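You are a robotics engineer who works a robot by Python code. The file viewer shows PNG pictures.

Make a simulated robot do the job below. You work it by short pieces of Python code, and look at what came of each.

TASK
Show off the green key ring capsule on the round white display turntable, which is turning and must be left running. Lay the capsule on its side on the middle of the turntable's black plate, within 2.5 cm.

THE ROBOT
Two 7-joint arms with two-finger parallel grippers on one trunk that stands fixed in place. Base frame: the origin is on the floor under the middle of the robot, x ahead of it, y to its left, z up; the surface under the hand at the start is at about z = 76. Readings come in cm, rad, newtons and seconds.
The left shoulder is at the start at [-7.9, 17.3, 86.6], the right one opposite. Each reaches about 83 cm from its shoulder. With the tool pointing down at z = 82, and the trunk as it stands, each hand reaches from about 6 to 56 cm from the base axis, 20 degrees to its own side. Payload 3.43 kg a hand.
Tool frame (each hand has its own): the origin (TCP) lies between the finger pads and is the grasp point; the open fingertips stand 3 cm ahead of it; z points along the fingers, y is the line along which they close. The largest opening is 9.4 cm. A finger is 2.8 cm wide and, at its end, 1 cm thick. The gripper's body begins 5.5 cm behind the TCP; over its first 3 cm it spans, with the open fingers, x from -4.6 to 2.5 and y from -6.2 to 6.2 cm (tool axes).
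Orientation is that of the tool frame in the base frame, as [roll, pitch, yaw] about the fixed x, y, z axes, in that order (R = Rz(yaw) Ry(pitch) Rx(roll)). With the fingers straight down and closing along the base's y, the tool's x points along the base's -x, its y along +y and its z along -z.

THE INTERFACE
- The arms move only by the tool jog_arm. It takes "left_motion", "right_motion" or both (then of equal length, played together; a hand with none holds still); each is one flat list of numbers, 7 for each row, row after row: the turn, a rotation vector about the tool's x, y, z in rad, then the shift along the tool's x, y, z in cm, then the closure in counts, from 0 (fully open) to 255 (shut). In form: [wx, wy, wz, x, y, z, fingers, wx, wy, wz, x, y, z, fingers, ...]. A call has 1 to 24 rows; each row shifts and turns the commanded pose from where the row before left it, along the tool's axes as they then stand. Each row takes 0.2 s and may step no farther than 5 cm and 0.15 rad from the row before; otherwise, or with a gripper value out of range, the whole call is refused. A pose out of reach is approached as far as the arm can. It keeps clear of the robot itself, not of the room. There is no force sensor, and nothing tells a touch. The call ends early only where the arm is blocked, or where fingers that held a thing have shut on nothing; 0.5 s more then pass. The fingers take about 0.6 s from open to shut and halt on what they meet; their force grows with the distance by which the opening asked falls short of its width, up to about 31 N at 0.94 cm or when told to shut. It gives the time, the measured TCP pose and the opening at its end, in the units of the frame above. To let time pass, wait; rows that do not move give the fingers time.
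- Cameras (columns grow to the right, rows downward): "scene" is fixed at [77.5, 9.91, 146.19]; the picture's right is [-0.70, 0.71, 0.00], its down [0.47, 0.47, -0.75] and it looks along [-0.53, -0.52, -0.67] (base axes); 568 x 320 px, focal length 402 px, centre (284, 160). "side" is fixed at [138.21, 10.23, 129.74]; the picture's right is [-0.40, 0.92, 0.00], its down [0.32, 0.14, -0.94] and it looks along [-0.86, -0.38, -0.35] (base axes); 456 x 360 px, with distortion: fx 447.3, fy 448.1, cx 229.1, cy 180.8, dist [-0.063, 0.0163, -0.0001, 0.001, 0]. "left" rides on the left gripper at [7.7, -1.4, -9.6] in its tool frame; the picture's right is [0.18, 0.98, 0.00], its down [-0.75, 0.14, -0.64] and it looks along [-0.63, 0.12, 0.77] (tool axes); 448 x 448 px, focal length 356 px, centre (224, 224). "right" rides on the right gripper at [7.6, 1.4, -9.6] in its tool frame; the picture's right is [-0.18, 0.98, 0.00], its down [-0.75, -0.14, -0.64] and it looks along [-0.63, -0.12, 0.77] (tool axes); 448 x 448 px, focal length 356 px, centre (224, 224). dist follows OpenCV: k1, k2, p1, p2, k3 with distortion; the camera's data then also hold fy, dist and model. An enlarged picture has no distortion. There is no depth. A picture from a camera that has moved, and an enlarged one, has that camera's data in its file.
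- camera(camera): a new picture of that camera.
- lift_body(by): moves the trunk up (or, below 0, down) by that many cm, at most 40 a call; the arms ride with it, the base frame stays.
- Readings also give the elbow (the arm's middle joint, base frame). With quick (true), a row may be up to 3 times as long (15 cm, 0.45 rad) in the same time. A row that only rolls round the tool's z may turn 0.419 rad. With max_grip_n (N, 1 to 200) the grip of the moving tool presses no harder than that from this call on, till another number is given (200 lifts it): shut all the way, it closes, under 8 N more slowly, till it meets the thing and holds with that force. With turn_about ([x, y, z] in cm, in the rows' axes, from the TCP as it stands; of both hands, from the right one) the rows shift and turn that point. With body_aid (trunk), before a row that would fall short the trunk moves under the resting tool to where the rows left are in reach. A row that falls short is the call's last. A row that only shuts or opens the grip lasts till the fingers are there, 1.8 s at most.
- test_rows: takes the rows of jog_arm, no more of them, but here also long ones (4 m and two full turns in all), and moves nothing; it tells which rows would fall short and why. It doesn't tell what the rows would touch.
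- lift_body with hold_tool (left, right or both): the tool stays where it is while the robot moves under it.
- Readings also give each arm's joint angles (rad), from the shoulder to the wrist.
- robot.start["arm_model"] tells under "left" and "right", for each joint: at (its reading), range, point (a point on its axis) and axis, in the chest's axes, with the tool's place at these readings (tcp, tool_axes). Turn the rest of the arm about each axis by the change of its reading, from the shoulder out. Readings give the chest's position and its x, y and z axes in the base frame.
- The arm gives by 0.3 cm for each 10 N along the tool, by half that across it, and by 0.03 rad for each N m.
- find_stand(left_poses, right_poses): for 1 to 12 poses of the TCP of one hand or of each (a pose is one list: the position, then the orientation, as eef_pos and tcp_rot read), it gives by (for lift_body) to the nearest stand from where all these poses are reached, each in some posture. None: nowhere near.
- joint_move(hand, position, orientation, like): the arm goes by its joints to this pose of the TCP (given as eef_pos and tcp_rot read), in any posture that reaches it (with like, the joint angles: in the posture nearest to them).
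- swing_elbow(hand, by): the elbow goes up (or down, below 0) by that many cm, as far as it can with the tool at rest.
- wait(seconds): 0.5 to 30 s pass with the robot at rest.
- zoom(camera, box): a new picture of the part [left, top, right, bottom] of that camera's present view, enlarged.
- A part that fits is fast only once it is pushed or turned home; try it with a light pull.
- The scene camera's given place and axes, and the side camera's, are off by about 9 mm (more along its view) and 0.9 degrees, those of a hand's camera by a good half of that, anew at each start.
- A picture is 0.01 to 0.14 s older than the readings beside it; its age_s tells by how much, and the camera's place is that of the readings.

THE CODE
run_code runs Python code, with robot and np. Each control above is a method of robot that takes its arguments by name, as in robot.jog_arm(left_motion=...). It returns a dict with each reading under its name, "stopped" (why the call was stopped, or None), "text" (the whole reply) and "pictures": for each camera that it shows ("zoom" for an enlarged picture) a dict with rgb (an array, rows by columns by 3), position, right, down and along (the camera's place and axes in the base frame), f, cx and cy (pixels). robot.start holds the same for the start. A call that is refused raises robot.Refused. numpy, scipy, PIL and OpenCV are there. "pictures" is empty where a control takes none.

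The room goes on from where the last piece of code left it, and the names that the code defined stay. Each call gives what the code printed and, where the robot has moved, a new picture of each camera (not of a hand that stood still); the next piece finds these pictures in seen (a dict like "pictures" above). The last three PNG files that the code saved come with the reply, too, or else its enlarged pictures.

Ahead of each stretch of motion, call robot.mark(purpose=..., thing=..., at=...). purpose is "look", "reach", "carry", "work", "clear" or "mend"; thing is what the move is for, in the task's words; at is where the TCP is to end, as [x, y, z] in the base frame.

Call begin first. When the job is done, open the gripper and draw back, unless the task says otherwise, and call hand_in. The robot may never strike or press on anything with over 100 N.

Request:
begin()

```text
The code runs in /workdir/runs/start0.
time_s: 0.0
left_eef_pos: [36.27, -2.47, 95.44]
left_tcp_rot: [-3.141, 0.0, 3.14]
left_finger_gap: 9.41
left_joint angles: [-0.717, 0.513, -0.026, 1.101, -0.386, 1.59, 0.663]
left_elbow: [12.03, 14.69, 112.19]
right_eef_pos: [29.02, -31.68, 101.15]
right_tcp_rot: [3.141, 0.001, 3.141]
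right_finger_gap: 9.39
right_joint angles: [0.183, -0.063, 0.195, 1.347, -0.333, 1.642, -0.082]
right_elbow: [-0.52, -27.98, 116.24]
trunk travel left (down, up): [-14.1, 19.4]
chest position: [-10.88, -0.12, 87.16]
chest axes: [[0.9793, 0.0002, -0.2024], [-0.0002, 1.0, 0.0], [0.2024, 0.0, 0.9793]]
at 0 s; pictures: scene, right, left, side
```

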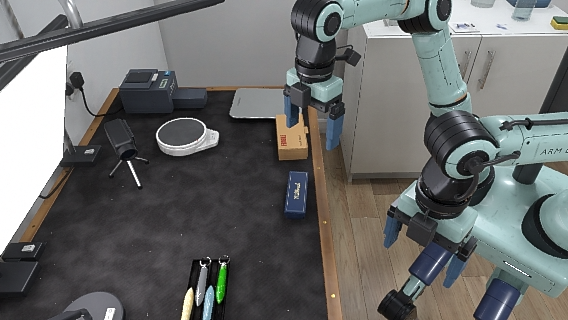

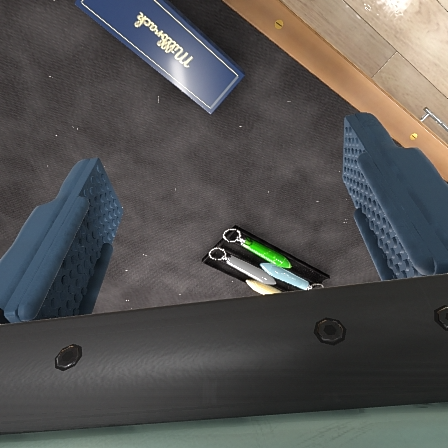

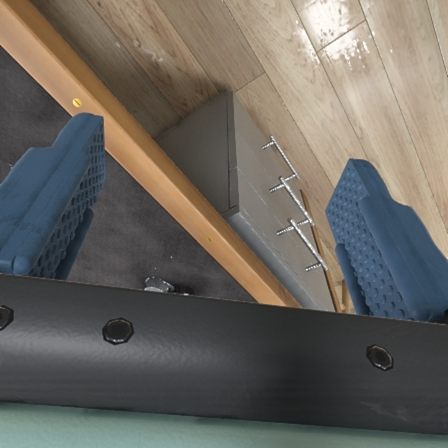

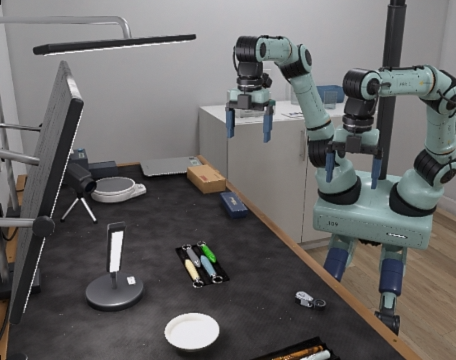

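```python
from PIL import Image
import json
def save(p,name,scale=1):
    im=Image.fromarray(np.asarray(p['rgb']).astype(np.uint8))
    if scale!=1: im=im.resize((int(im.width*scale),int(im.height*scale)),Image.LANCZOS)
    im.save(name)
st=robot.start
print(st.keys())
for k,p in st['pictures'].items():
    print(k,{a:(b if a!='rgb' else b.shape) for a,b in p.items()})
z1=robot.zoom(camera='scene',box=[140,100,240,175])
z2=robot.zoom(camera='scene',box=[165,240,245,320])
z3=robot.zoom(camera='right',box=[195,205,335,315])
for z in (z1,z2,z3): print({a:(b if a!='rgb' else b.shape) for a,b in z['pictures']['zoom'].items()})
print(st['arm_model'])
```

```text
dict_keys(['stopped', 'text', 'time_s', 'left_eef_pos', 'left_tcp_rot', 'left_finger_gap', 'left_joint angles', 'left_elbow', 'right_eef_pos', 'right_tcp_rot', 'right_finger_gap', 'right_joint angles', 'right_elbow', 'trunk travel left (down, up)', 'chest position', 'chest axes', 'pictures', 'arm_model'])
scene {'position': array([ 77.5 ,   9.91, 146.19]), 'right': array([-0.7034,  0.7108,  0.    ]), 'down': array([ 0.4735,  0.4686, -0.7458]), 'along': array([-0.5301, -0.5246, -0.6662]), 'f': 401.8, 'cx': 284.0, 'cy': 160.0, 'age_s': 0.086, 'rgb': (320, 568, 3)}
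right {'position': array([ 21.49, -30.22, 110.72]), 'right': array([ 0.183 ,  0.9831, -0.0014]), 'down': array([ 0.7535, -0.1393,  0.6426]), 'along': array([ 0.6316, -0.1187, -0.7662]), 'f': 356.4, 'cx': 224.0, 'cy': 224.0, 'age_s': 0.027, 'rgb': (448, 448, 3)}
left {'position': array([ 28.66,  -3.84, 104.98]), 'right': array([-0.1851,  0.9827, -0.0013]), 'down': array([0.7538, 0.1428, 0.6414]), 'along': array([ 0.6305,  0.1177, -0.7672]), 'f': 356.4, 'cx': 224.0, 'cy': 224.0, 'age_s': 0.045, 'rgb': (448, 448, 3)}
side {'position': array([138.21,  10.23, 129.74]), 'right': array([-0.4005,  0.9163,  0.    ]), 'down': array([ 0.319 ,  0.1394, -0.9374]), 'along': array([-0.859 , -0.3755, -0.3481]), 'f': 447.3, 'cx': 229.1, 'cy': 180.8, 'fy': 448.1, 'dist': array([-0.063 ,  0.0163, -0.0001,  0.001 ,  0.    ]), 'model': 'radial', 'age_s': 0.076, 'rgb': (360, 456, 3)}
{'position': array([ 77.5 ,   9.91, 146.19]), 'right': array([-0.7034,  0.7108,  0.    ]), 'down': array([ 0.4735,  0.4686, -0.7458]), 'along': array([-0.5301, -0.5246, -0.6662]), 'f': 1714.2, 'cx': 685.1, 'cy': 256.0, 'age_s': 0.052, 'rgb': (320, 568, 3)}
{'position': array([ 77.5 ,   9.91, 146.19]), 'right': array([-0.7034,  0.7108,  0.    ]), 'down': array([ 0.4735,  0.4686, -0.7458]), 'along': array([-0.5301, -0.5246, -0.6662]), 'f': 1607.1, 'cx': 600.0, 'cy': -320.0, 'age_s': 0.105, 'rgb': (320, 568, 3)}
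{'position': array([ 21.48, -30.22, 110.72]), 'right': array([ 0.1832,  0.983 , -0.0014]), 'down': array([ 0.7535, -0.1395,  0.6425]), 'along': array([ 0.6315, -0.1188, -0.7663]), 'f': 1140.4, 'cx': 92.8, 'cy': 108.8, 'age_s': 0.033, 'rgb': (448, 448, 3)}
{'left': {'at': [-0.71681, 0.514, -0.02601, 1.10095, -0.38537, 1.5893, 0.66253], 'range': [[-2.25147, 2.25147], [-1.46608, 2.05949], [-2.56563, 2.56563], [0.03491, 2.56563], [-2.86234, 2.86234], [-2.00713, 2.00713], [-3.00197, 3.00197]], 'point': [[3.0, 11.92, -14.85], [3.0, 17.34, 0.0], [6.58, 17.3, 8.98], [17.34, 14.75, 28.98], [24.75, 9.98, 34.05], [40.29, -2.46, 37.64], [41.71, -2.46, 30.79]], 'axis': [[0.0, 0.3429, 0.9394], [0.657, 0.7082, -0.2585], [-0.3706, 0.0048, -0.9288], [0.6397, 0.7263, -0.2515], [-0.7682, 0.6151, -0.1777], [0.6024, 0.7884, 0.1246], [-0.2025, 0.0, 0.9793]], 'slides': [False, False, False, False, False, False, False], 'tcp': [44.44, -2.46, 17.57], 'tool_axes': [[-0.9793, 0.0001, -0.2025], [0.0001, 1.0, 0.0], [0.2025, 0.0, -0.9793]]}, 'right': {'at': [0.18274, -0.06353, 0.196, 1.34687, -0.33388, 1.64183, -0.08238], 'range': [[-2.25147, 2.25147], [-1.46608, 2.05949], [-2.56563, 2.56563], [0.03491, 2.56563], [-2.86234, 2.86234], [-2.00713, 2.00713], [-3.00197, 3.00197]], 'point': [[3.0, -11.92, -14.85], [3.0, -17.34, 0.0], [2.4, -20.55, 9.11], [4.53, -28.06, 30.58], [12.66, -29.98, 36.36], [32.07, -31.64, 41.84], [33.49, -31.63, 34.99]], 'axis': [[0.0, 0.3429, -0.9394], [0.1817, 0.9237, 0.3372], [-0.0624, -0.3314, 0.9414], [-0.0129, 0.9435, 0.3312], [0.9592, -0.0819, 0.2707], [0.0804, 0.9966, 0.0167], [0.2024, 0.0001, -0.9793]], 'slides': [False, False, False, False, False, False, False], 'tcp': [36.22, -31.63, 21.76], 'tool_axes': [[-0.9793, -0.0002, -0.2024], [-0.0002, 1.0, 0.0001], [0.2024, 0.0001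, -0.9793]]}}
at 2 s; pictures: 002_zoom.png, 003_zoom.png, 004_zoom.png
```

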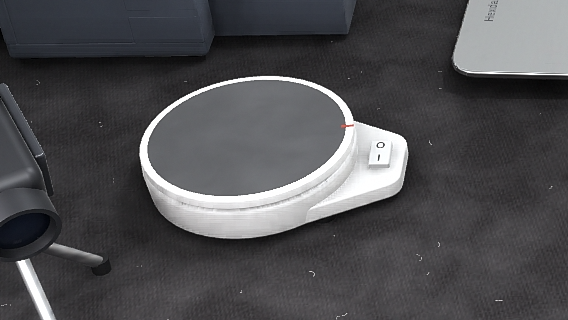

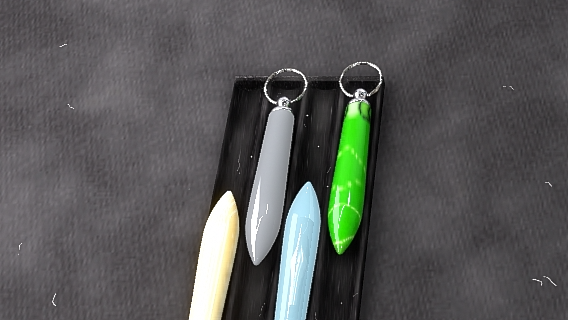

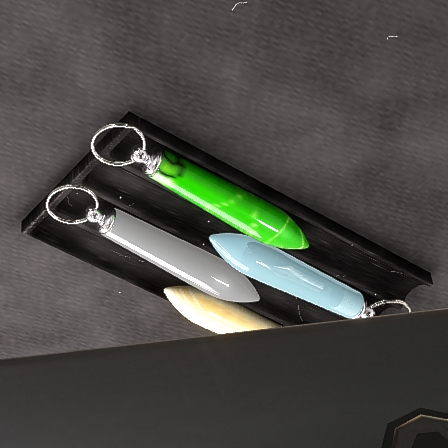

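```python
P={}
P['sc_tt']=z1['pictures']['zoom'];P['sc_cap']=z2['pictures']['zoom'];P['r_cap']=z3['pictures']['zoom']
P['sd_cap']=robot.zoom(camera='side',box=[165,230,241,290])['pictures']['zoom']
P['sd_tt']=robot.zoom(camera='side',box=[78,160,154,220])['pictures']['zoom']
P['sd_wide']=robot.zoom(camera='side',box=[20,20,290,250])['pictures']['zoom']
for k in P: print(k,{a:(b if a!='rgb' else b.shape) for a,b in P[k].items()})
```

```text
sc_tt {'position': array([ 77.5 ,   9.91, 146.19]), 'right': array([-0.7034,  0.7108,  0.    ]), 'down': array([ 0.4735,  0.4686, -0.7458]), 'along': array([-0.5301, -0.5246, -0.6662]), 'f': 1714.2, 'cx': 685.1, 'cy': 256.0, 'age_s': 0.052, 'rgb': (320, 568, 3)}
sc_cap {'position': array([ 77.5 ,   9.91, 146.19]), 'right': array([-0.7034,  0.7108,  0.    ]), 'down': array([ 0.4735,  0.4686, -0.7458]), 'along': array([-0.5301, -0.5246, -0.6662]), 'f': 1607.1, 'cx': 600.0, 'cy': -320.0, 'age_s': 0.105, 'rgb': (320, 568, 3)}
r_cap {'position': array([ 21.48, -30.22, 110.72]), 'right': array([ 0.1832,  0.983 , -0.0014]), 'down': array([ 0.7535, -0.1395,  0.6425]), 'along': array([ 0.6315, -0.1188, -0.7663]), 'f': 1140.4, 'cx': 92.8, 'cy': 108.8, 'age_s': 0.033, 'rgb': (448, 448, 3)}
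sd_cap {'position': array([138.21,  10.23, 129.74]), 'right': array([-0.4005,  0.9163,  0.    ]), 'down': array([ 0.319 ,  0.1394, -0.9374]), 'along': array([-0.859 , -0.3755, -0.3481]), 'f': 2659.8, 'cx': 384.0, 'cy': -292.2, 'age_s': 0.084, 'rgb': (360, 456, 3)}
sd_tt {'position': array([138.21,  10.23, 129.74]), 'right': array([-0.4005,  0.9163,  0.    ]), 'down': array([ 0.319 ,  0.1394, -0.9374]), 'along': array([-0.859 , -0.3755, -0.3481]), 'f': 2644.2, 'cx': 901.1, 'cy': 125.1, 'age_s': 0.06, 'rgb': (360, 456, 3)}
sd_wide {'position': array([138.21,  10.23, 129.74]), 'right': array([-0.4005,  0.9163,  0.    ]), 'down': array([ 0.319 ,  0.1394, -0.9374]), 'along': array([-0.859 , -0.3755, -0.3481]), 'f': 686.8, 'cx': 345.0, 'cy': 251.8, 'age_s': 0.057, 'rgb': (360, 456, 3)}
at 5 s; pictures: 005_zoom.png, 006_zoom.png, 007_zoom.png
```

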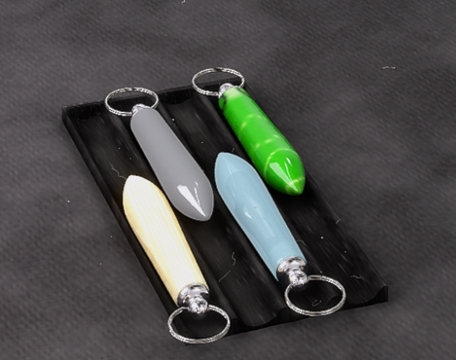

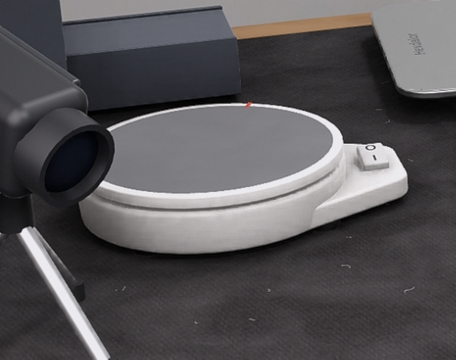

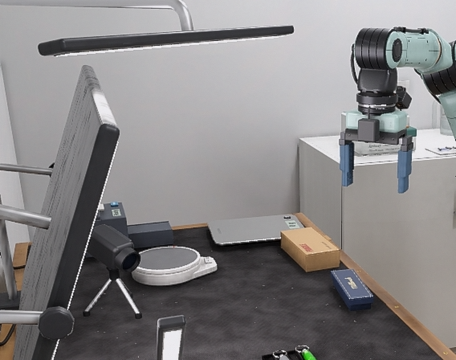

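```python
def ray(p,u,v):
    d=p['along']+p['right']*(u-p['cx'])/p['f']+p['down']*(v-p['cy'])/p.get('fy',p['f'])
    return np.array(p['position'],float),d/np.linalg.norm(d)
def tri(*obs):
    A=np.zeros((3,3));b=np.zeros(3);rs=[ray(*o) for o in obs]
    for o,d in rs:
        M=np.eye(3)-np.outer(d,d);A+=M;b+=M@o
    x=np.linalg.solve(A,b)
    return x.round(2),[round(float(np.linalg.norm(np.cross(x-o,d))),2) for o,d in rs]
def onz(p,u,v,z):
    o,d=ray(p,u,v);return o+d*(z-o[2])/d[2]
def proj(p,X):
    d=np.asarray(X,float)-p['position']
    z=d@p['along']
    return np.stack([p['cx']+p['f']*(d@p['right'])/z,p['cy']+p.get('fy',p['f'])*(d@p['down'])/z],-1)
feat={'g_tip':[(339,254),(310,246),(297,192)],
'g_ringc':[(361,79),(118,144),(218,82)],
'g_knob':[(361,95),(141,157),(225,89)],
'gr_tip':[(255,265),(259,299),(205,220)],
'gr_ringc':[(286,86),(72,204),(132,101)],
'b_tip':[(309,181),(209,238),(223,153)],
'y_tip':[(228,190),(164,290),(131,176)],
'tray_c1':[(235,77),(22,222),(62,109)]}
for k,(a,b,c) in feat.items():
    A=(P['sc_cap'],*a);B=(P['r_cap'],*b);C=(P['sd_cap'],*c)
    print(k,tri(A,B,C),tri(A,B)[0],tri(A,C)[0],tri(B,C)[0])
print('switch',tri((P['sc_tt'],380,145),(P['sd_tt'],370,147)))
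print('ttc',tri((P['sc_tt'],247,137),(P['sd_tt'],212,149)))
save(P['sc_cap'],'a.png',2);save(P['r_cap'],'b.png',2);save(P['sd_cap'],'c.png',2)
```

```text
g_tip (array([ 58.87, -27.15,  76.69]), [1.63, 0.52, 1.21]) [ 59.14 -26.79  75.77] [ 59.37 -26.47  77.41] [ 58.45 -27.96  77.2 ]
g_ringc (array([ 51.8 , -34.25,  76.31]), [1.69, 0.64, 1.15]) [ 52.04 -34.07  75.28] [ 52.54 -33.32  77.15] [ 51.42 -35.    76.92]
g_knob (array([ 52.51, -33.46,  76.48]), [1.75, 0.61, 1.22]) [ 52.74 -33.21  75.48] [ 53.19 -32.59  77.28] [ 52.15 -34.24  77.1 ]
gr_tip (array([ 61.95, -29.56,  76.62]), [1.66, 0.6, 1.14]) [ 62.22 -29.26  75.75] [ 62.41 -28.82  77.31] [ 61.56 -30.36  77.13]
gr_ringc (array([ 54.75, -36.69,  76.34]), [1.73, 0.68, 1.15]) [ 55.01 -36.55  75.32] [ 55.5  -35.67  77.22] [ 54.35 -37.44  76.95]
b_tip (array([ 57.45, -31.21,  76.7 ]), [1.66, 0.7, 1.08]) [ 57.74 -31.01  75.76] [ 58.05 -30.33  77.49] [ 57.04 -31.99  77.26]
y_tip (array([ 60.47, -33.62,  76.7 ]), [1.67, 0.67, 1.11]) [ 60.77 -33.44  75.75] [ 61.08 -32.7   77.52] [ 60.03 -34.39  77.25]
tray_c1 (array([ 56.01, -39.24,  75.92]), [1.7, 0.58, 1.25]) [ 56.33 -39.16  74.75] [ 56.94 -38.08  77.03] [ 55.5  -39.95  76.54]
switch (array([ 29.94, -66.25,  79.22]), [1.6, 1.6])
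ttc (array([ 36.21, -71.54,  80.46]), [1.59, 1.59])
at 5 s; pictures: a.png, b.png, c.png
```

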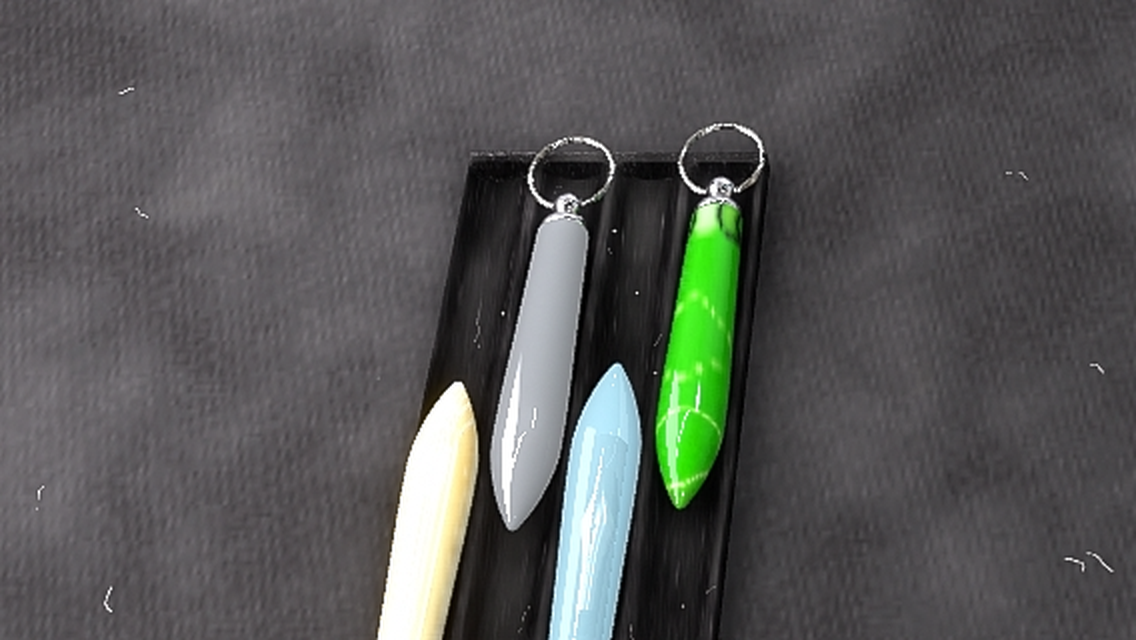

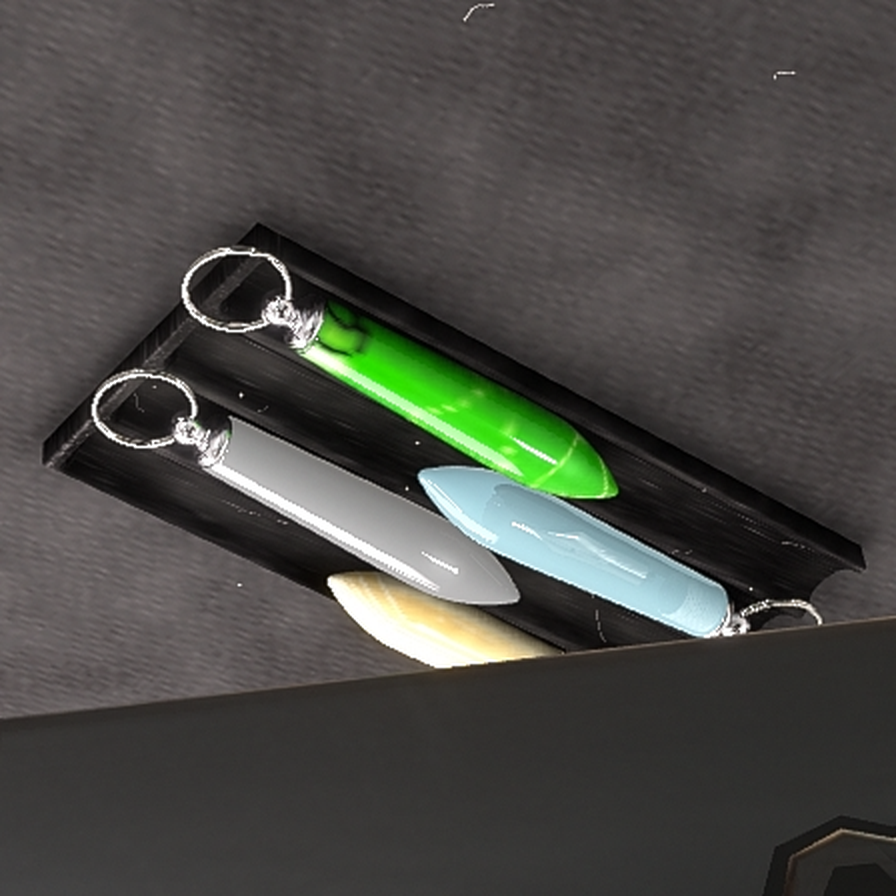

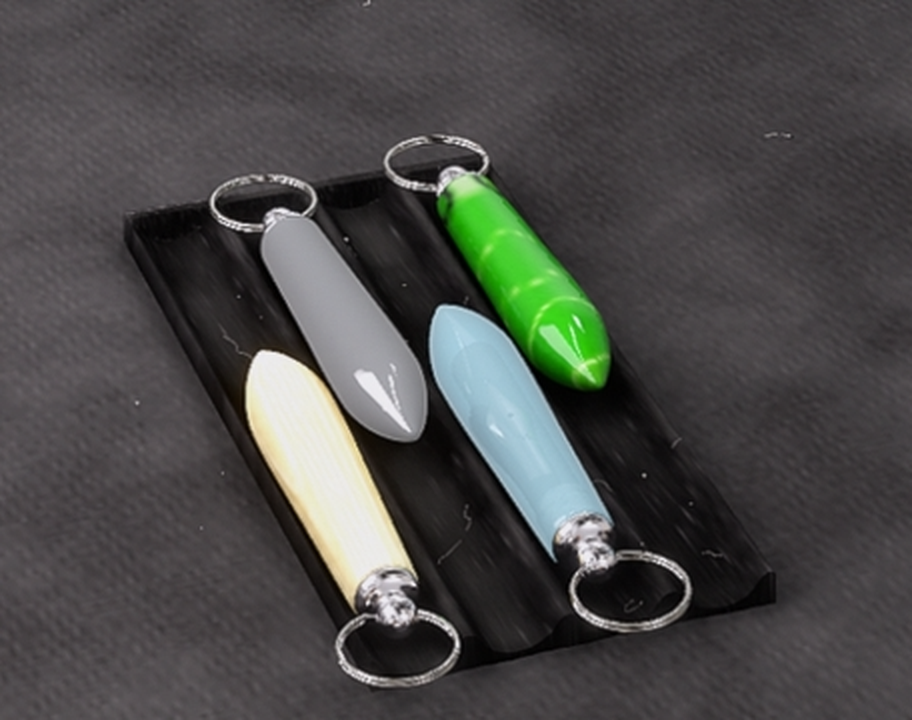

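```python
from scipy.spatial.transform import Rotation as Ro
def Z(cam,box): return robot.zoom(camera=cam,box=box)['pictures']['zoom']
P['sc_rf']=Z('scene',[255,85,375,155])
P['sc_lf']=Z('scene',[355,205,505,295])
P['sd_rf']=Z('side',[212,90,288,150])
P['sd_lf']=Z('side',[315,135,391,195])
from PIL import ImageDraw
def Rof(r): return Ro.from_euler('xyz',r).as_matrix()
ims=[]
for k,h in (('sc_rf','right'),('sc_lf','left'),('sd_rf','right'),('sd_lf','left')):
    p=P[k];im=Image.fromarray(p['rgb']).resize((p['rgb'].shape[1]*2,p['rgb'].shape[0]*2),Image.LANCZOS);d=ImageDraw.Draw(im)
    R=Rof(st[h+'_tcp_rot']);t=np.array(st[h+'_eef_pos'])
    for s in (-1,1):
        u=proj(p,t+R@np.array([0,s*4.7,3]))*2
        d.ellipse([u[0]-3,u[1]-3,u[0]+3,u[1]+3],outline='red');print(k,s,u)
    ims.append(im)
def stack(ims,name,horizontal=False):
    if horizontal:
        o=Image.new('RGB',(sum(i.width for i in ims),max(i.height for i in ims)));x=0
        for i in ims:o.paste(i,(x,0));x+=i.width
    else:
        o=Image.new('RGB',(max(i.width for i in ims),sum(i.height for i in ims)));y=0
        for i in ims:o.paste(i,(0,y));y+=i.height
    o.save(name)
stack(ims[:2],'a.png');stack(ims[2:],'b.png')
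for yg,yp in ((45,0),(45,-30),(45,-50),(45,45)):
    r=robot.find_stand(right_poses=[[54.6,-31.5,79.5,np.pi,0,np.pi+np.radians(yg)-2*np.pi],[54.6,-31.5,90,np.pi,0,np.radians(yg)-np.pi],[36,-71.5,83.5,np.pi,0,np.radians(yp)-np.pi],[36,-71.5,92,np.pi,0,np.radians(yp)-np.pi]])
    print(yg,yp,r['text'])
r=robot.find_stand(right_poses=[[54.6,-31.5,79.5,np.pi,0,np.radians(45)-np.pi],[54.6,-31.5,90,np.pi,0,np.radians(45)-np.pi]]);print(r['text'])
```

```text
sc_rf -1 [338.32056535 290.82814661]
sc_rf 1 [660.1210811  475.44586097]
sc_lf -1 [252.96288177 218.32679075]
sc_lf 1 [619.75467761 465.90532811]
sd_rf -1 [250.10055897 574.56227242]
sd_rf 1 [638.74924184 618.11056065]
sd_lf -1 [210.9729976  548.55896039]
sd_lf 1 [693.08061734 616.08832228]
45 0 by: None
45 -30 by: None
45 -50 by: None
45 45 by: None
by: None
at 9 s; pictures: scene, side, a.png, b.png
```

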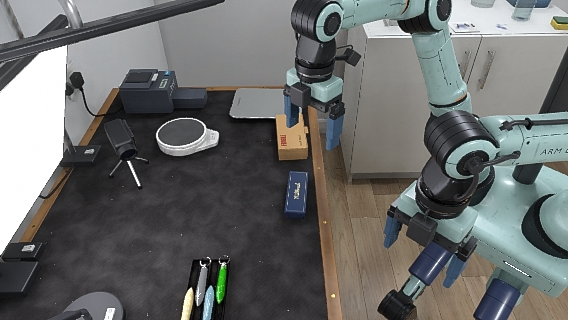

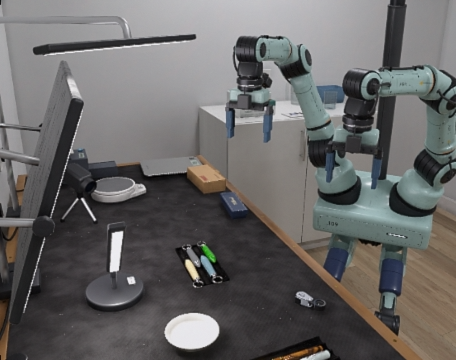

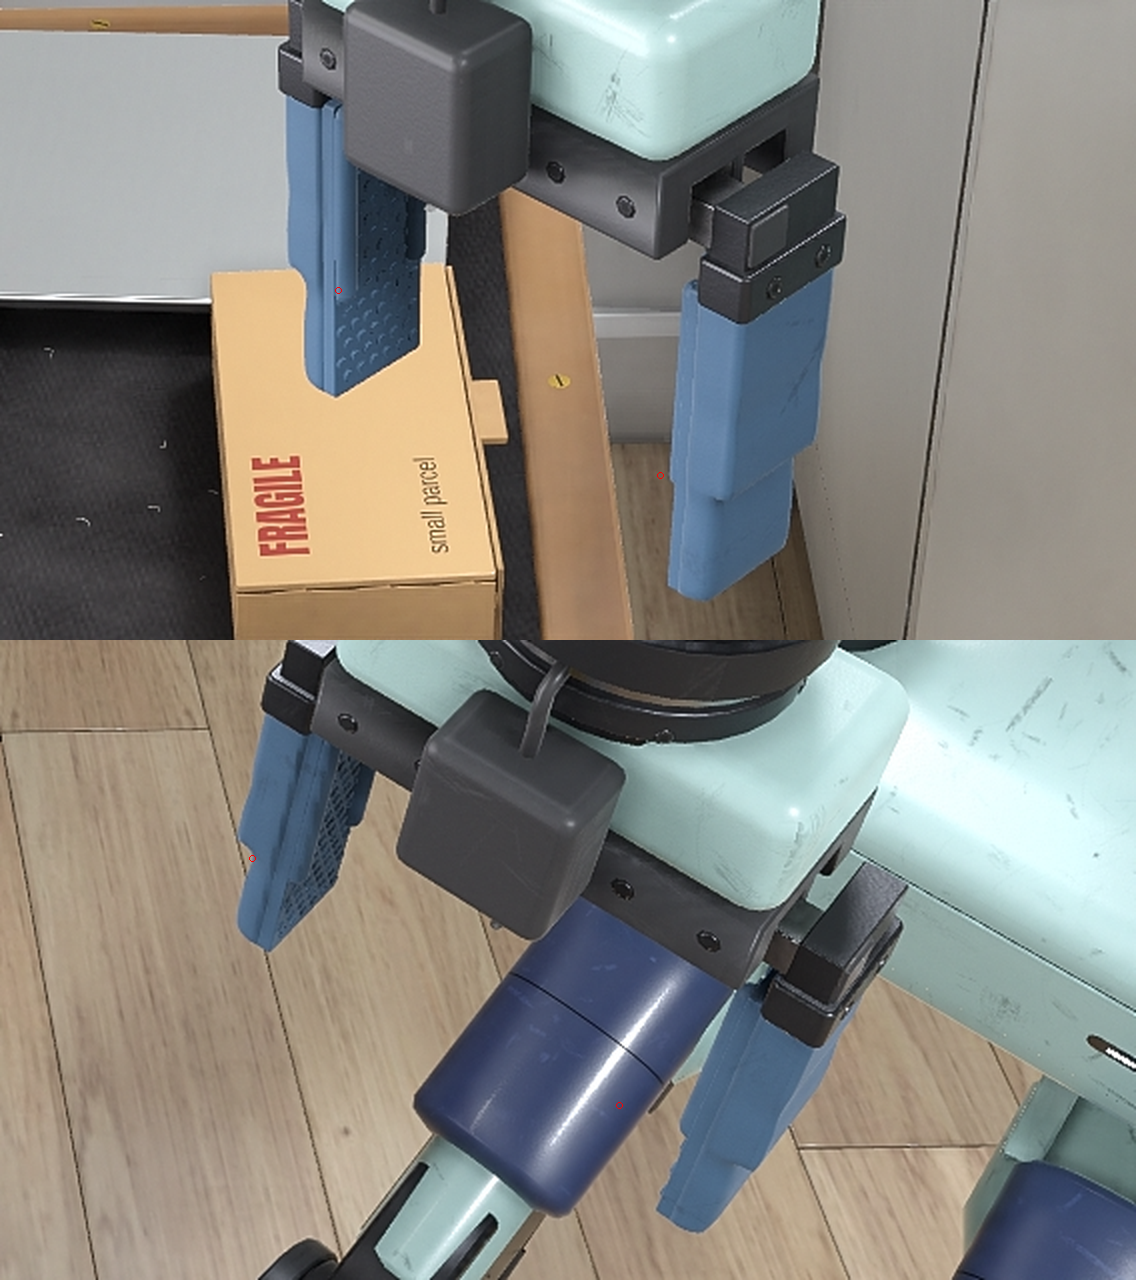

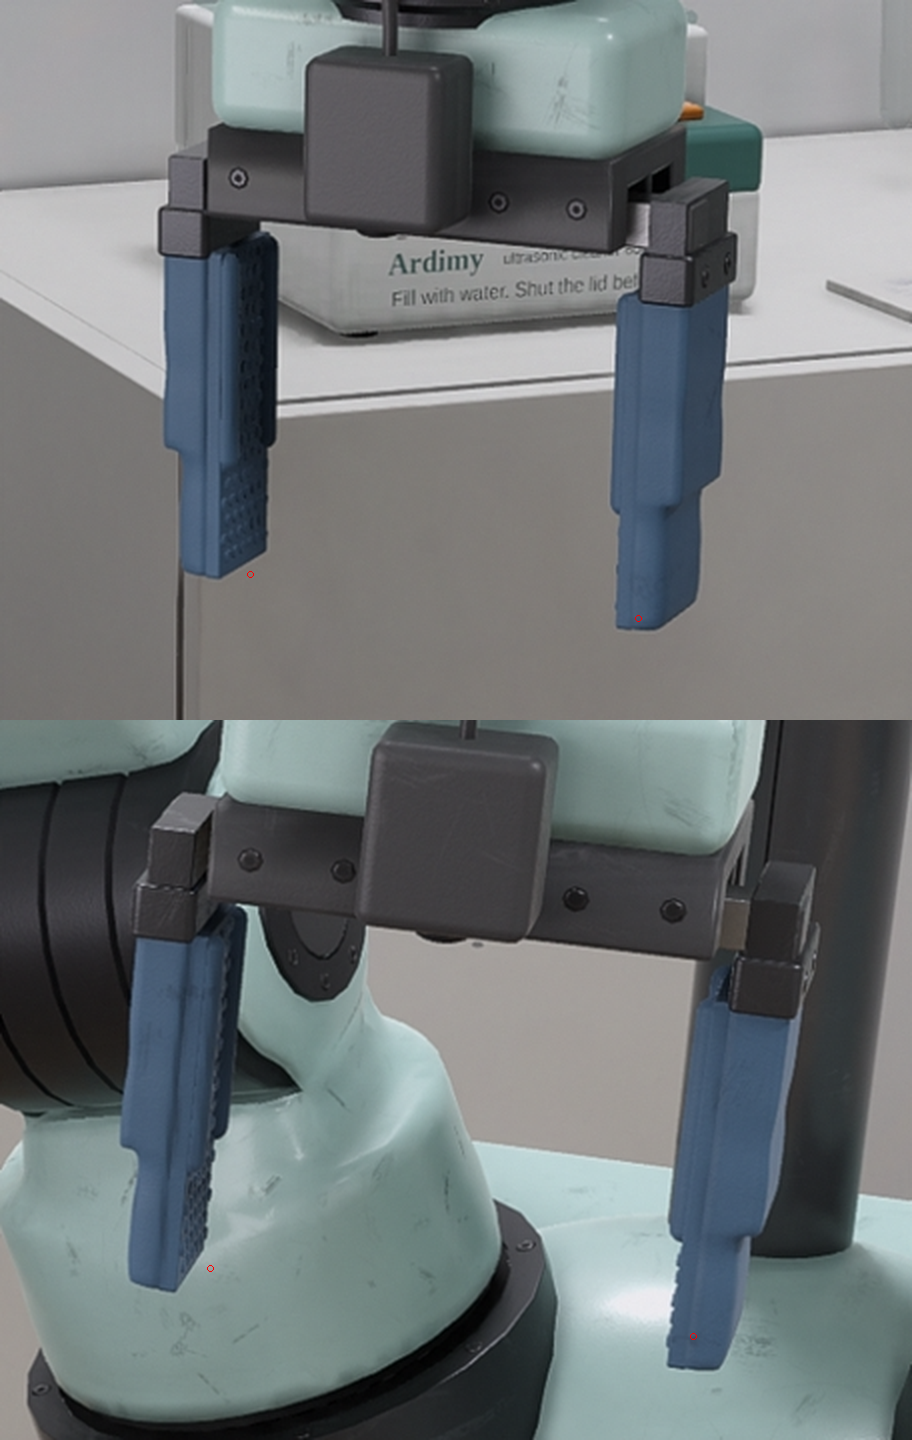

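```python
def Rtool(yaw,tilt,side=0):
    # yaw: heading of the lean (deg); tilt: fingers lean toward the heading; side: roll about heading
    R0=np.diag([-1.,1,-1])
    return Ro.from_euler('z',yaw,degrees=True).as_matrix()@Ro.from_euler('x',side,degrees=True).as_matrix()@Ro.from_euler('y',-tilt,degrees=True).as_matrix()@R0
def pose(t,R): return [float(a) for a in t]+[float(a) for a in Ro.from_matrix(R).as_euler('xyz')]
print(Rtool(45,20).round(2))
G=np.array([54.6,-31.8,76.8]);T=np.array([36,-71.5,80.5])
for tilt in (0,5,10,15,20,25,30,35):
    Rg=Rtool(45,tilt);Rp=Rtool(-50,tilt)
    a=robot.find_stand(right_poses=[pose(G-3*Rg[:,2],Rg),pose(G-3*Rg[:,2]+[0,0,4],Rg)])['text']
    b=robot.find_stand(right_poses=[pose(T-3*Rp[:,2],Rp),pose(T-3*Rp[:,2]+[0,0,4],Rp)])['text']
    print(tilt,a,b)
P['r_full']=robot.camera(camera='right')['pictures']['right']
P['r_f1']=Z('right',[50,140,150,240]);P['r_f2']=Z('right',[315,95,415,195])
P['r_box']=Z('right',[150,0,300,150])
P['sc_box']=Z('scene',[240,160,364,230])
P['sd_box']=Z('side',[180,155,268,225])
P['sc_edge']=Z('scene',[265,225,415,320])
def up(k,s=2): 
    p=P[k];return Image.fromarray(p['rgb']).resize((p['rgb'].shape[1]*s,p['rgb'].shape[0]*s),Image.LANCZOS)
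stack([up('r_f1'),up('r_f2')],'a.png',True)
stack([up('sc_box'),up('sc_edge')],'b.png')
stack([up('r_box'),up('sd_box')],'c.png',True)
```

```text
[[-0.66 -0.71  0.24]
 [-0.66  0.71  0.24]
 [-0.34  0.   -0.94]]
0 by: None by: None
5 by: None by: None
10 by: None by: None
15 by: None by: None
20 by: None by: None
25 by: 10.0 by: None
30 by: 10.0 by: 10.0
35 by: 10.0 by: 10.0
at 13 s; pictures: scene, side, a.png, b.png, c.png
```

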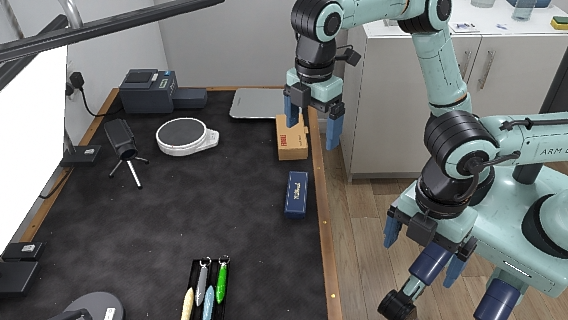

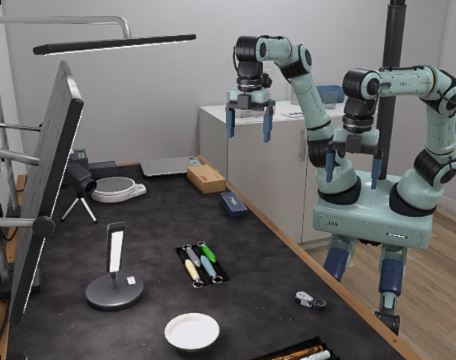

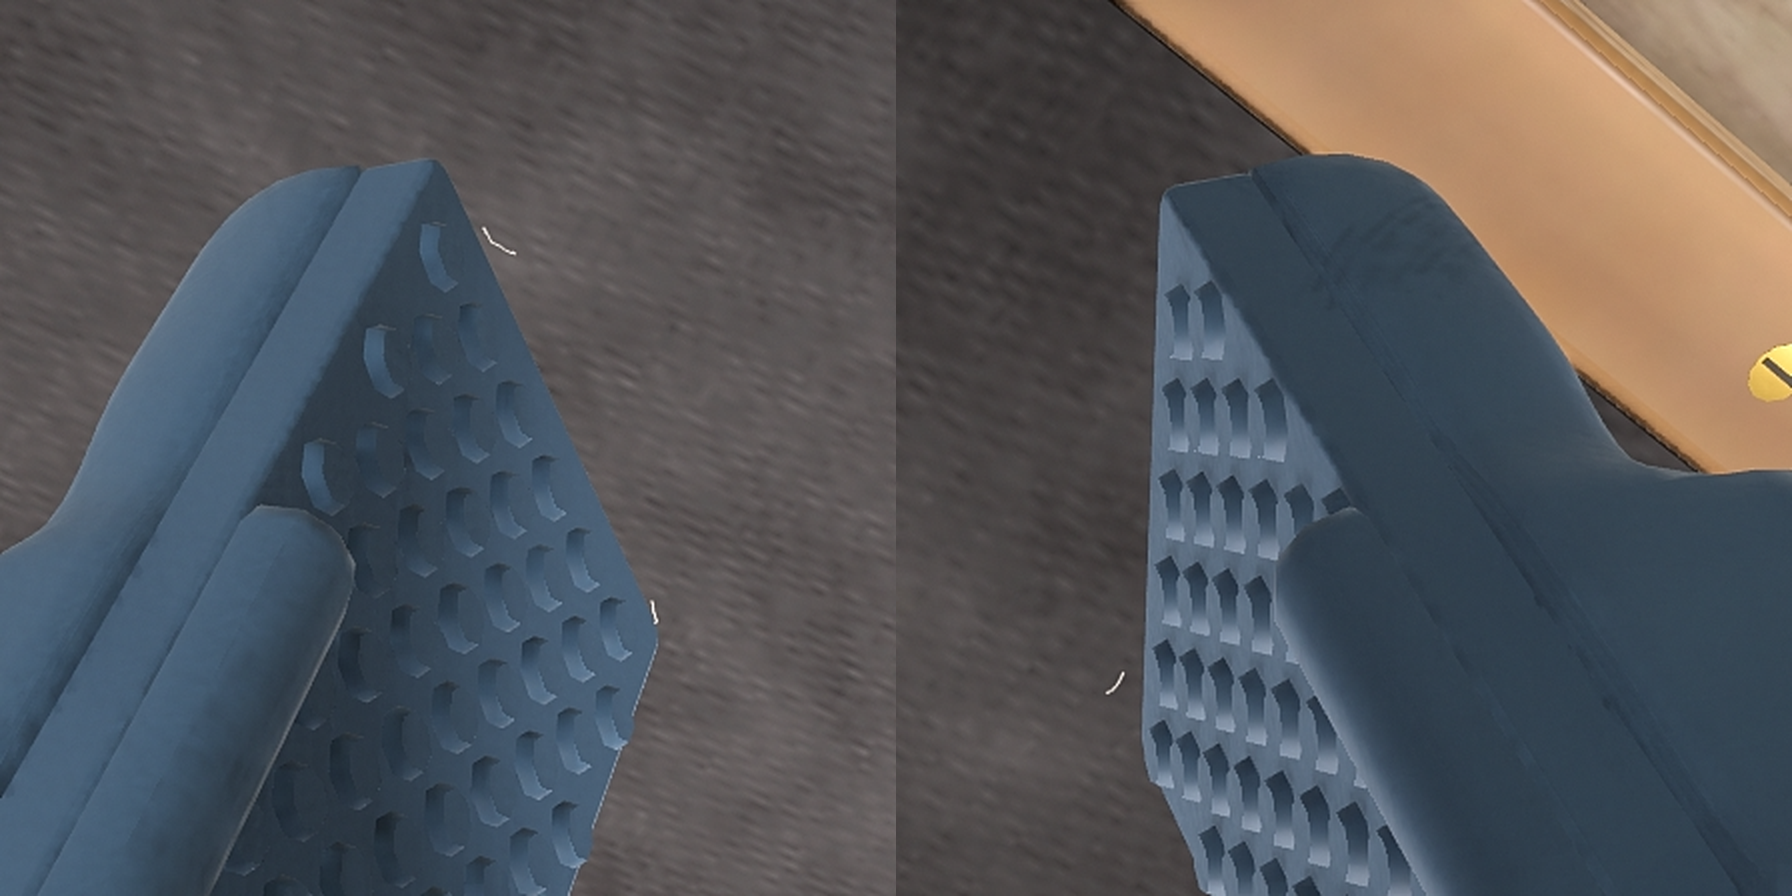

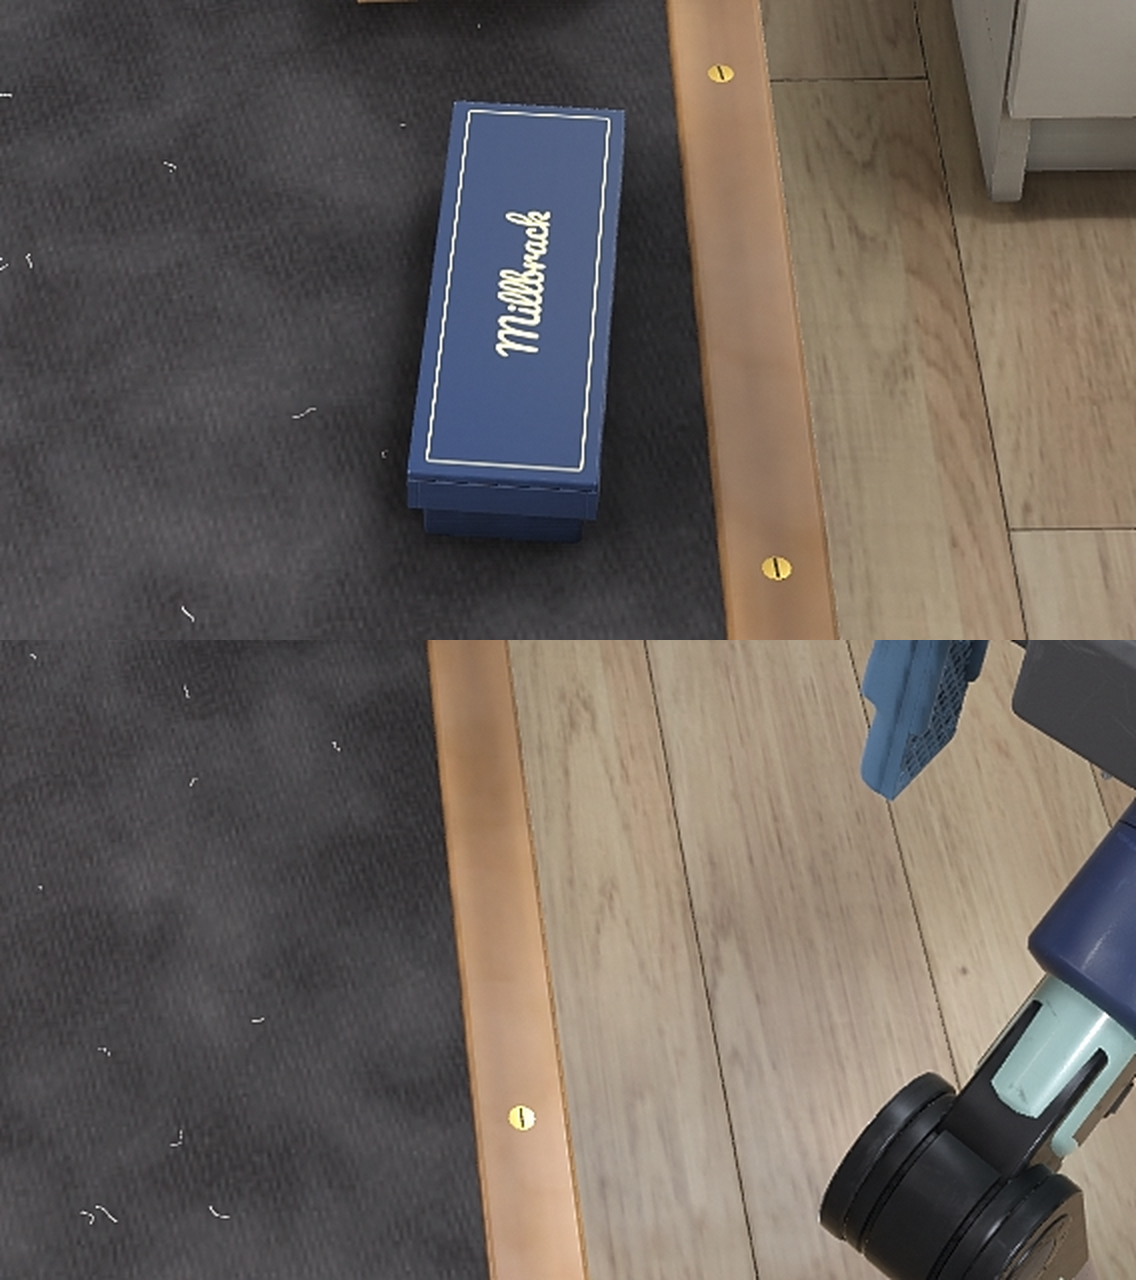

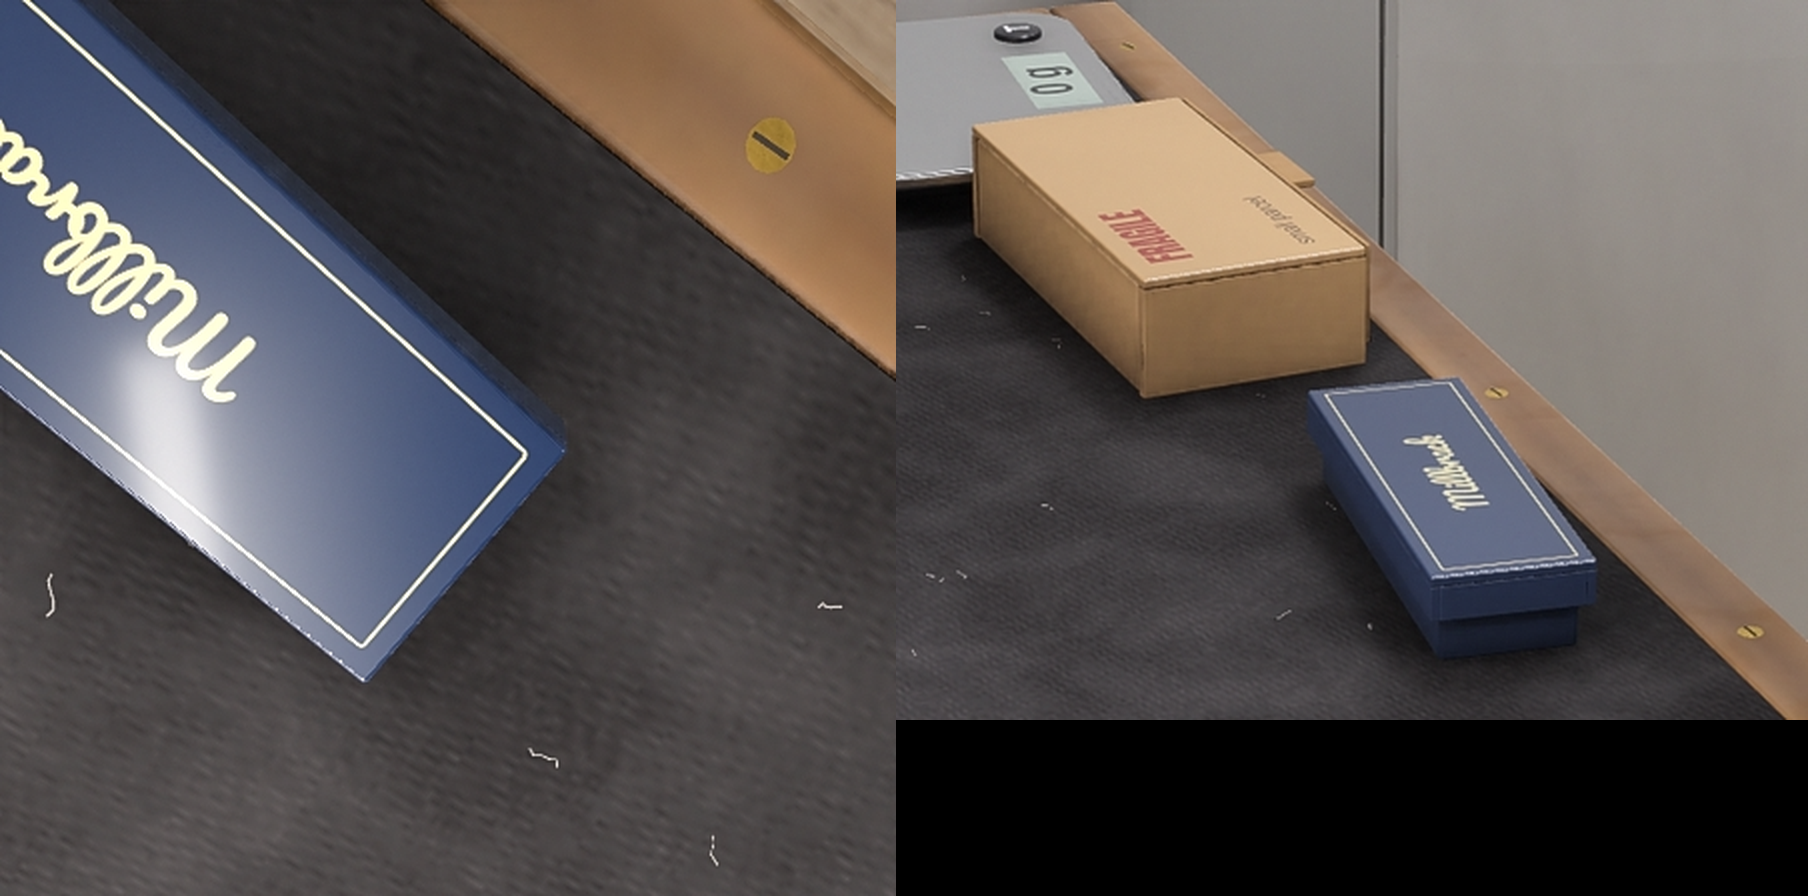

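```python
from scipy.optimize import least_squares
tR=np.array(st['right_eef_pos']);RR=Rof(st['right_tcp_rot']);tL=np.array(st['left_eef_pos']);RL=Rof(st['left_tcp_rot'])
def camof(k): return {'sc':0,'sd':1,'r':2}[k.split('_')[0]]
def corr(p,e):
    B=np.stack([p['right'],p['down'],p['along']],1)
    U,_,V=np.linalg.svd(B);B=U@V
    B2=B@Ro.from_rotvec(e[:3]).as_matrix()
    q=dict(p);q['position']=p['position']+B@e[3:];q['right'],q['down'],q['along']=B2.T
    return q
# finger obs: key,u,v(2x),tcp,R,sx,y
FO=[('r_f1',436,158,tR,RR,1,-4.7),('r_f1',659,632,tR,RR,-1,-4.7),('r_f2',267,189,tR,RR,1,4.7),('r_f2',247,748,tR,RR,-1,4.7),
('sc_rf',336,397,tR,RR,-1,-4.7),('sc_rf',420,347,tR,RR,1,-4.7),('sc_rf',669,586,tR,RR,-1,4.7),
('sc_lf',268,313,tL,RL,-1,-4.7),('sc_lf',338,240,tL,RL,1,-4.7),('sc_lf',657,572,tL,RL,-1,4.7),
('sd_rf',218,578,tR,RR,-1,-4.7),('sd_rf',267,553,tR,RR,1,-4.7),('sd_rf',616,628,tR,RR,-1,4.7),
('sd_lf',175,572,tL,RL,-1,-4.7),('sd_lf',205,530,tL,RL,1,-4.7),('sd_lf',667,646,tL,RL,-1,4.7)]
OB={'A':[('sc_box',427,461),('r_box',362,646),('sd_box',546,568)],
'B':[('sc_box',582,470),('r_box',527,454),('sd_box',682,555)],
'C':[('sc_box',469,111),('sd_box',428,395)],'D':[('sc_box',610,119),('sd_box',555,383)],
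's1':[('sc_box',776,568),('r_box',770,145),('sd_box',853,632)],'s2':[('sc_box',720,73),('sd_box',600,393)],
's0':[('sc_edge',522,477),('r_f2',878,372)],
'L1':[('sc_box',304,412),('r_box',51,596),('sd_box',388,615)],'L2':[('sc_box',170,166),('sd_box',151,507)],
'parcel':[('sc_rf',236,588),('sd_box',247,283)],
'sw':[('sc_tt',761,290),('sd_tt',740,295)],
'g_tip':[('sc_cap',679,509),('r_cap',620,492),('sd_cap',598,387)],
'g_ring':[('sc_cap',722,159),('r_cap',236,289),('sd_cap',436,164)],
'g_knob':[('sc_cap',721,189),('r_cap',280,312)],
'gr_ring':[('sc_cap',571,173),('r_cap',145,408),('sd_cap',263,202)],
'gr_knob':[('sc_cap',568,206),('r_cap',188,431)],
'gr_tip':[('sc_cap',511,531),('r_cap',520,598),('sd_cap',414,439)],
'b_tip':[('sc_cap',618,362),('r_cap',417,473)]}
def bundle(verbose=True):
    names=list(OB)
    X0=[tri(*[(P[k],u/2,v/2) for k,u,v in OB[n]])[0] for n in names]
    x0=np.concatenate([np.zeros(18),[1.1,3.0,0],np.ravel(X0)])
    def res(x,lab=False):
        E=x[:18].reshape(3,6);w,L,dy=x[18:21];X=x[21:].reshape(-1,3);r=[];labs=[]
        C={}
        def c(k):
            if k not in C:C[k]=corr(P[k],E[camof(k)])
            return C[k]
        def rr(k,u,v,Xp,floor):
            q=c(k);dist=np.linalg.norm(Xp-q['position'])
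            s=np.hypot(1.0,floor*q['f']/dist)
            return (proj(q,Xp)-np.array([u,v])/2)/s
        for k,u,v,t,R,sx,y in FO:
            r+=list(rr(k,u,v,t+R@np.array([sx*w,y+np.sign(y)*dy,L]),0.03 if k[0]=='r' else 0.06));labs.append((k,sx,y))
        for n,Xp in zip(names,X):
            for k,u,v in OB[n]: r+=list(rr(k,u,v,Xp,0.03));labs.append((n,k))
        if lab: return labs,np.array(r).reshape(-1,2)
        for i,s in enumerate((1,1,.55)):
            r+=list(E[i,:3]/(0.016*s))+list(E[i,3:]/(np.array([.8,.8,1.3])*s))
        r+=[(w-1.15)/0.3,(L-3)/0.06,dy/0.06]
        return np.array(r)
    s=least_squares(res,x0,loss='soft_l1',f_scale=2)
    cov=np.linalg.inv(s.jac.T@s.jac);sd=np.sqrt(np.diag(cov))
    E=s.x[:18].reshape(3,6);X=dict(zip(names,s.x[21:].reshape(-1,3)))
    if verbose:
        print('rot deg',np.degrees(E[:,:3]).round(2),'shift',E[:,3:].round(2),s.x[18:21].round(2))
        for n,d in zip(names,sd[21:].reshape(-1,3)):print(n,X[n].round(2),d.round(2))
        l,r=res(s.x,True);print('rms',np.sqrt((r**2).mean()))
        for a,b in zip(l,r):
            if abs(b).max()>1.8:print('big',a,b.round(1))
    return E,X
E,X=bundle()
def C(k): return corr(P[k],E[camof(k)])
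print(tri((C('sc_tt'),247,137),(C('sd_tt'),212,149)))
```

```text
rot deg [[ 1.38 -0.23  0.56]
 [-0.32 -0.09 -0.51]
 [-0.    0.1  -0.14]] shift [[-0.71  0.12  0.18]
 [ 0.39 -0.41 -0.58]
 [-0.02  0.08  0.08]] [1.37 3.   0.08]
A [ 34.08 -33.87  78.68] [0.11 0.07 0.11]
B [ 31.69 -30.9   78.69] [0.1  0.06 0.1 ]
C [ 24.06 -42.04  78.63] [0.21 0.14 0.17]
D [ 21.67 -39.    78.66] [0.22 0.14 0.18]
s1 [ 28.9  -26.84  75.99] [0.12 0.07 0.11]
s2 [ 15.78 -39.97  75.98] [0.26 0.16 0.2 ]
s0 [ 41.96 -13.79  75.96] [0.13 0.08 0.13]
L1 [ 33.36 -39.02  76.02] [0.12 0.08 0.12]
L2 [ 29.35 -48.54  75.92] [0.21 0.16 0.18]
parcel [ 20.84 -49.65  79.83] [0.23 0.17 0.19]
sw [ 27.52 -69.43  78.25] [0.25 0.24 0.2 ]
g_tip [ 58.59 -27.67  77.02] [0.14 0.09 0.16]
g_ring [ 51.6  -34.78  76.73] [0.13 0.09 0.14]
g_knob [ 52.25 -34.01  76.88] [0.13 0.09 0.15]
gr_ring [ 54.56 -37.22  76.75] [0.13 0.1  0.15]
gr_knob [ 55.27 -36.43  76.84] [0.13 0.1  0.16]
gr_tip [ 61.67 -30.05  76.99] [0.14 0.1  0.17]
b_tip [ 57.2  -31.83  77.02] [0.13 0.1  0.17]
rms 0.26497610409011546
(array([ 34.05, -74.81,  79.6 ]), [0.03, 0.03])
at 13 s; pictures: none, as the robot has not moved
```

```python
import cv2
from scipy import ndimage as ni
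# plate edge fit
def plate_edge(p,seed,thr=170):
    g=p['rgb'].astype(float).mean(2);pts=[]
    for a in np.linspace(0,2*np.pi,120,endpoint=False):
        r=np.arange(5,220,.25);u=seed[0]+r*np.cos(a);v=seed[1]+r*np.sin(a)*.6
        val=ni.map_coordinates(g,[v,u],order=1);i=np.argmax(val>thr)
        if i>0 and val[:i].min()>val[0]-35: pts.append((u[i]+.5,v[i]+.5))
    return np.array(pts)
e1=plate_edge(P['sc_tt'],(247,137));e2=plate_edge(P['sd_tt'],(212,149))
def rs(x):
    r=[]
    for k,e in (('sc_tt',e1),('sd_tt',e2)):
        q=C(k)
        r+=[np.linalg.norm(onz(q,u,v,x[2])[:2]-x[:2])-x[3] for u,v in e]
    return r
s=least_squares(rs,[34,-74.8,79.6,6],loss='soft_l1',f_scale=.05);print('plate',s.x.round(2),np.std(s.fun),len(e1),len(e2))
PL=s.x.copy()
print('near rim bottom',onz(C('sc_tt'),240,238,76),onz(C('sd_tt'),190,254,76))
# tray
for n,o in {'c1top':[('sc_cap',470,153),('r_cap',43,444),('sd_cap',125,215)],'c2top':[('sc_cap',770,154),('r_cap',254,224)],'c3top':[('r_cap',862,543),('sd_cap',776,571)],'c3bot':[('r_cap',865,567),('sd_cap',775,602)]}.items():
    print(n,tri(*[(C(k),u/2,v/2) for k,u,v in o]))
def rows_between(t0,R0,t1,R1,f):
    return list(Ro.from_matrix(R0.T@R1).as_rotvec())+list(R0.T@(t1-t0))+[f]
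T=np.array([34.05,-74.8,80.6]);G=np.array([54.6,-31.7,77.1])
for tilt in (20,25,30):
    Rg=Rtool(45,tilt)
    print(tilt,robot.test_rows(right_motion=[float(a) for a in rows_between(tR,RR,G-3*Rg[:,2],Rg,170)])['text'])
for tilt in (25,30,35):
    Rp=Rtool(-54,tilt)
    print(tilt,robot.test_rows(right_motion=[float(a) for a in rows_between(tR,RR,T-3*Rp[:,2],Rp,170)])['text'])
P['r_cap2']=Z('right',[215,210,295,290])
def gam(k,s=2,g=.45):
    a=np.asarray(up(k,s)).astype(float)/255;return Image.fromarray((a**g*255).astype(np.uint8))
stack([gam('r_cap2'),gam('sd_cap')],'a.png',True)
```

```text
plate [ 33.9  -75.05  79.56   6.39] 0.01800065216099941 120 106
near rim bottom [ 38.25703432 -70.59996469  76.        ] [ 39.23432233 -72.5452102   76.        ]
c1top (array([ 55.77, -39.78,  76.36]), [0.16, 0.16, 0.1])
c2top (array([ 50.43, -34.27,  76.25]), [0.05, 0.05])
c3top (array([ 61.99, -22.41,  76.33]), [0.05, 0.05])
c3bot (array([ 62.83, -22.2 ,  76.26]), [0.08, 0.08])
20 every row is in reach
25 every row is in reach
30 every row is in reach
25 right hand would fall short: row 1 (row 1: the arm is stretched; short by 1.0 cm and 0.017 rad; the last pose is in reach with the trunk moved by 5.0 cm; with body_aid the robot looks for a place from which the rows are in reach)
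30 every row is in reach
35 every row is in reach
at 15 s; pictures: scene, side, a.png
```

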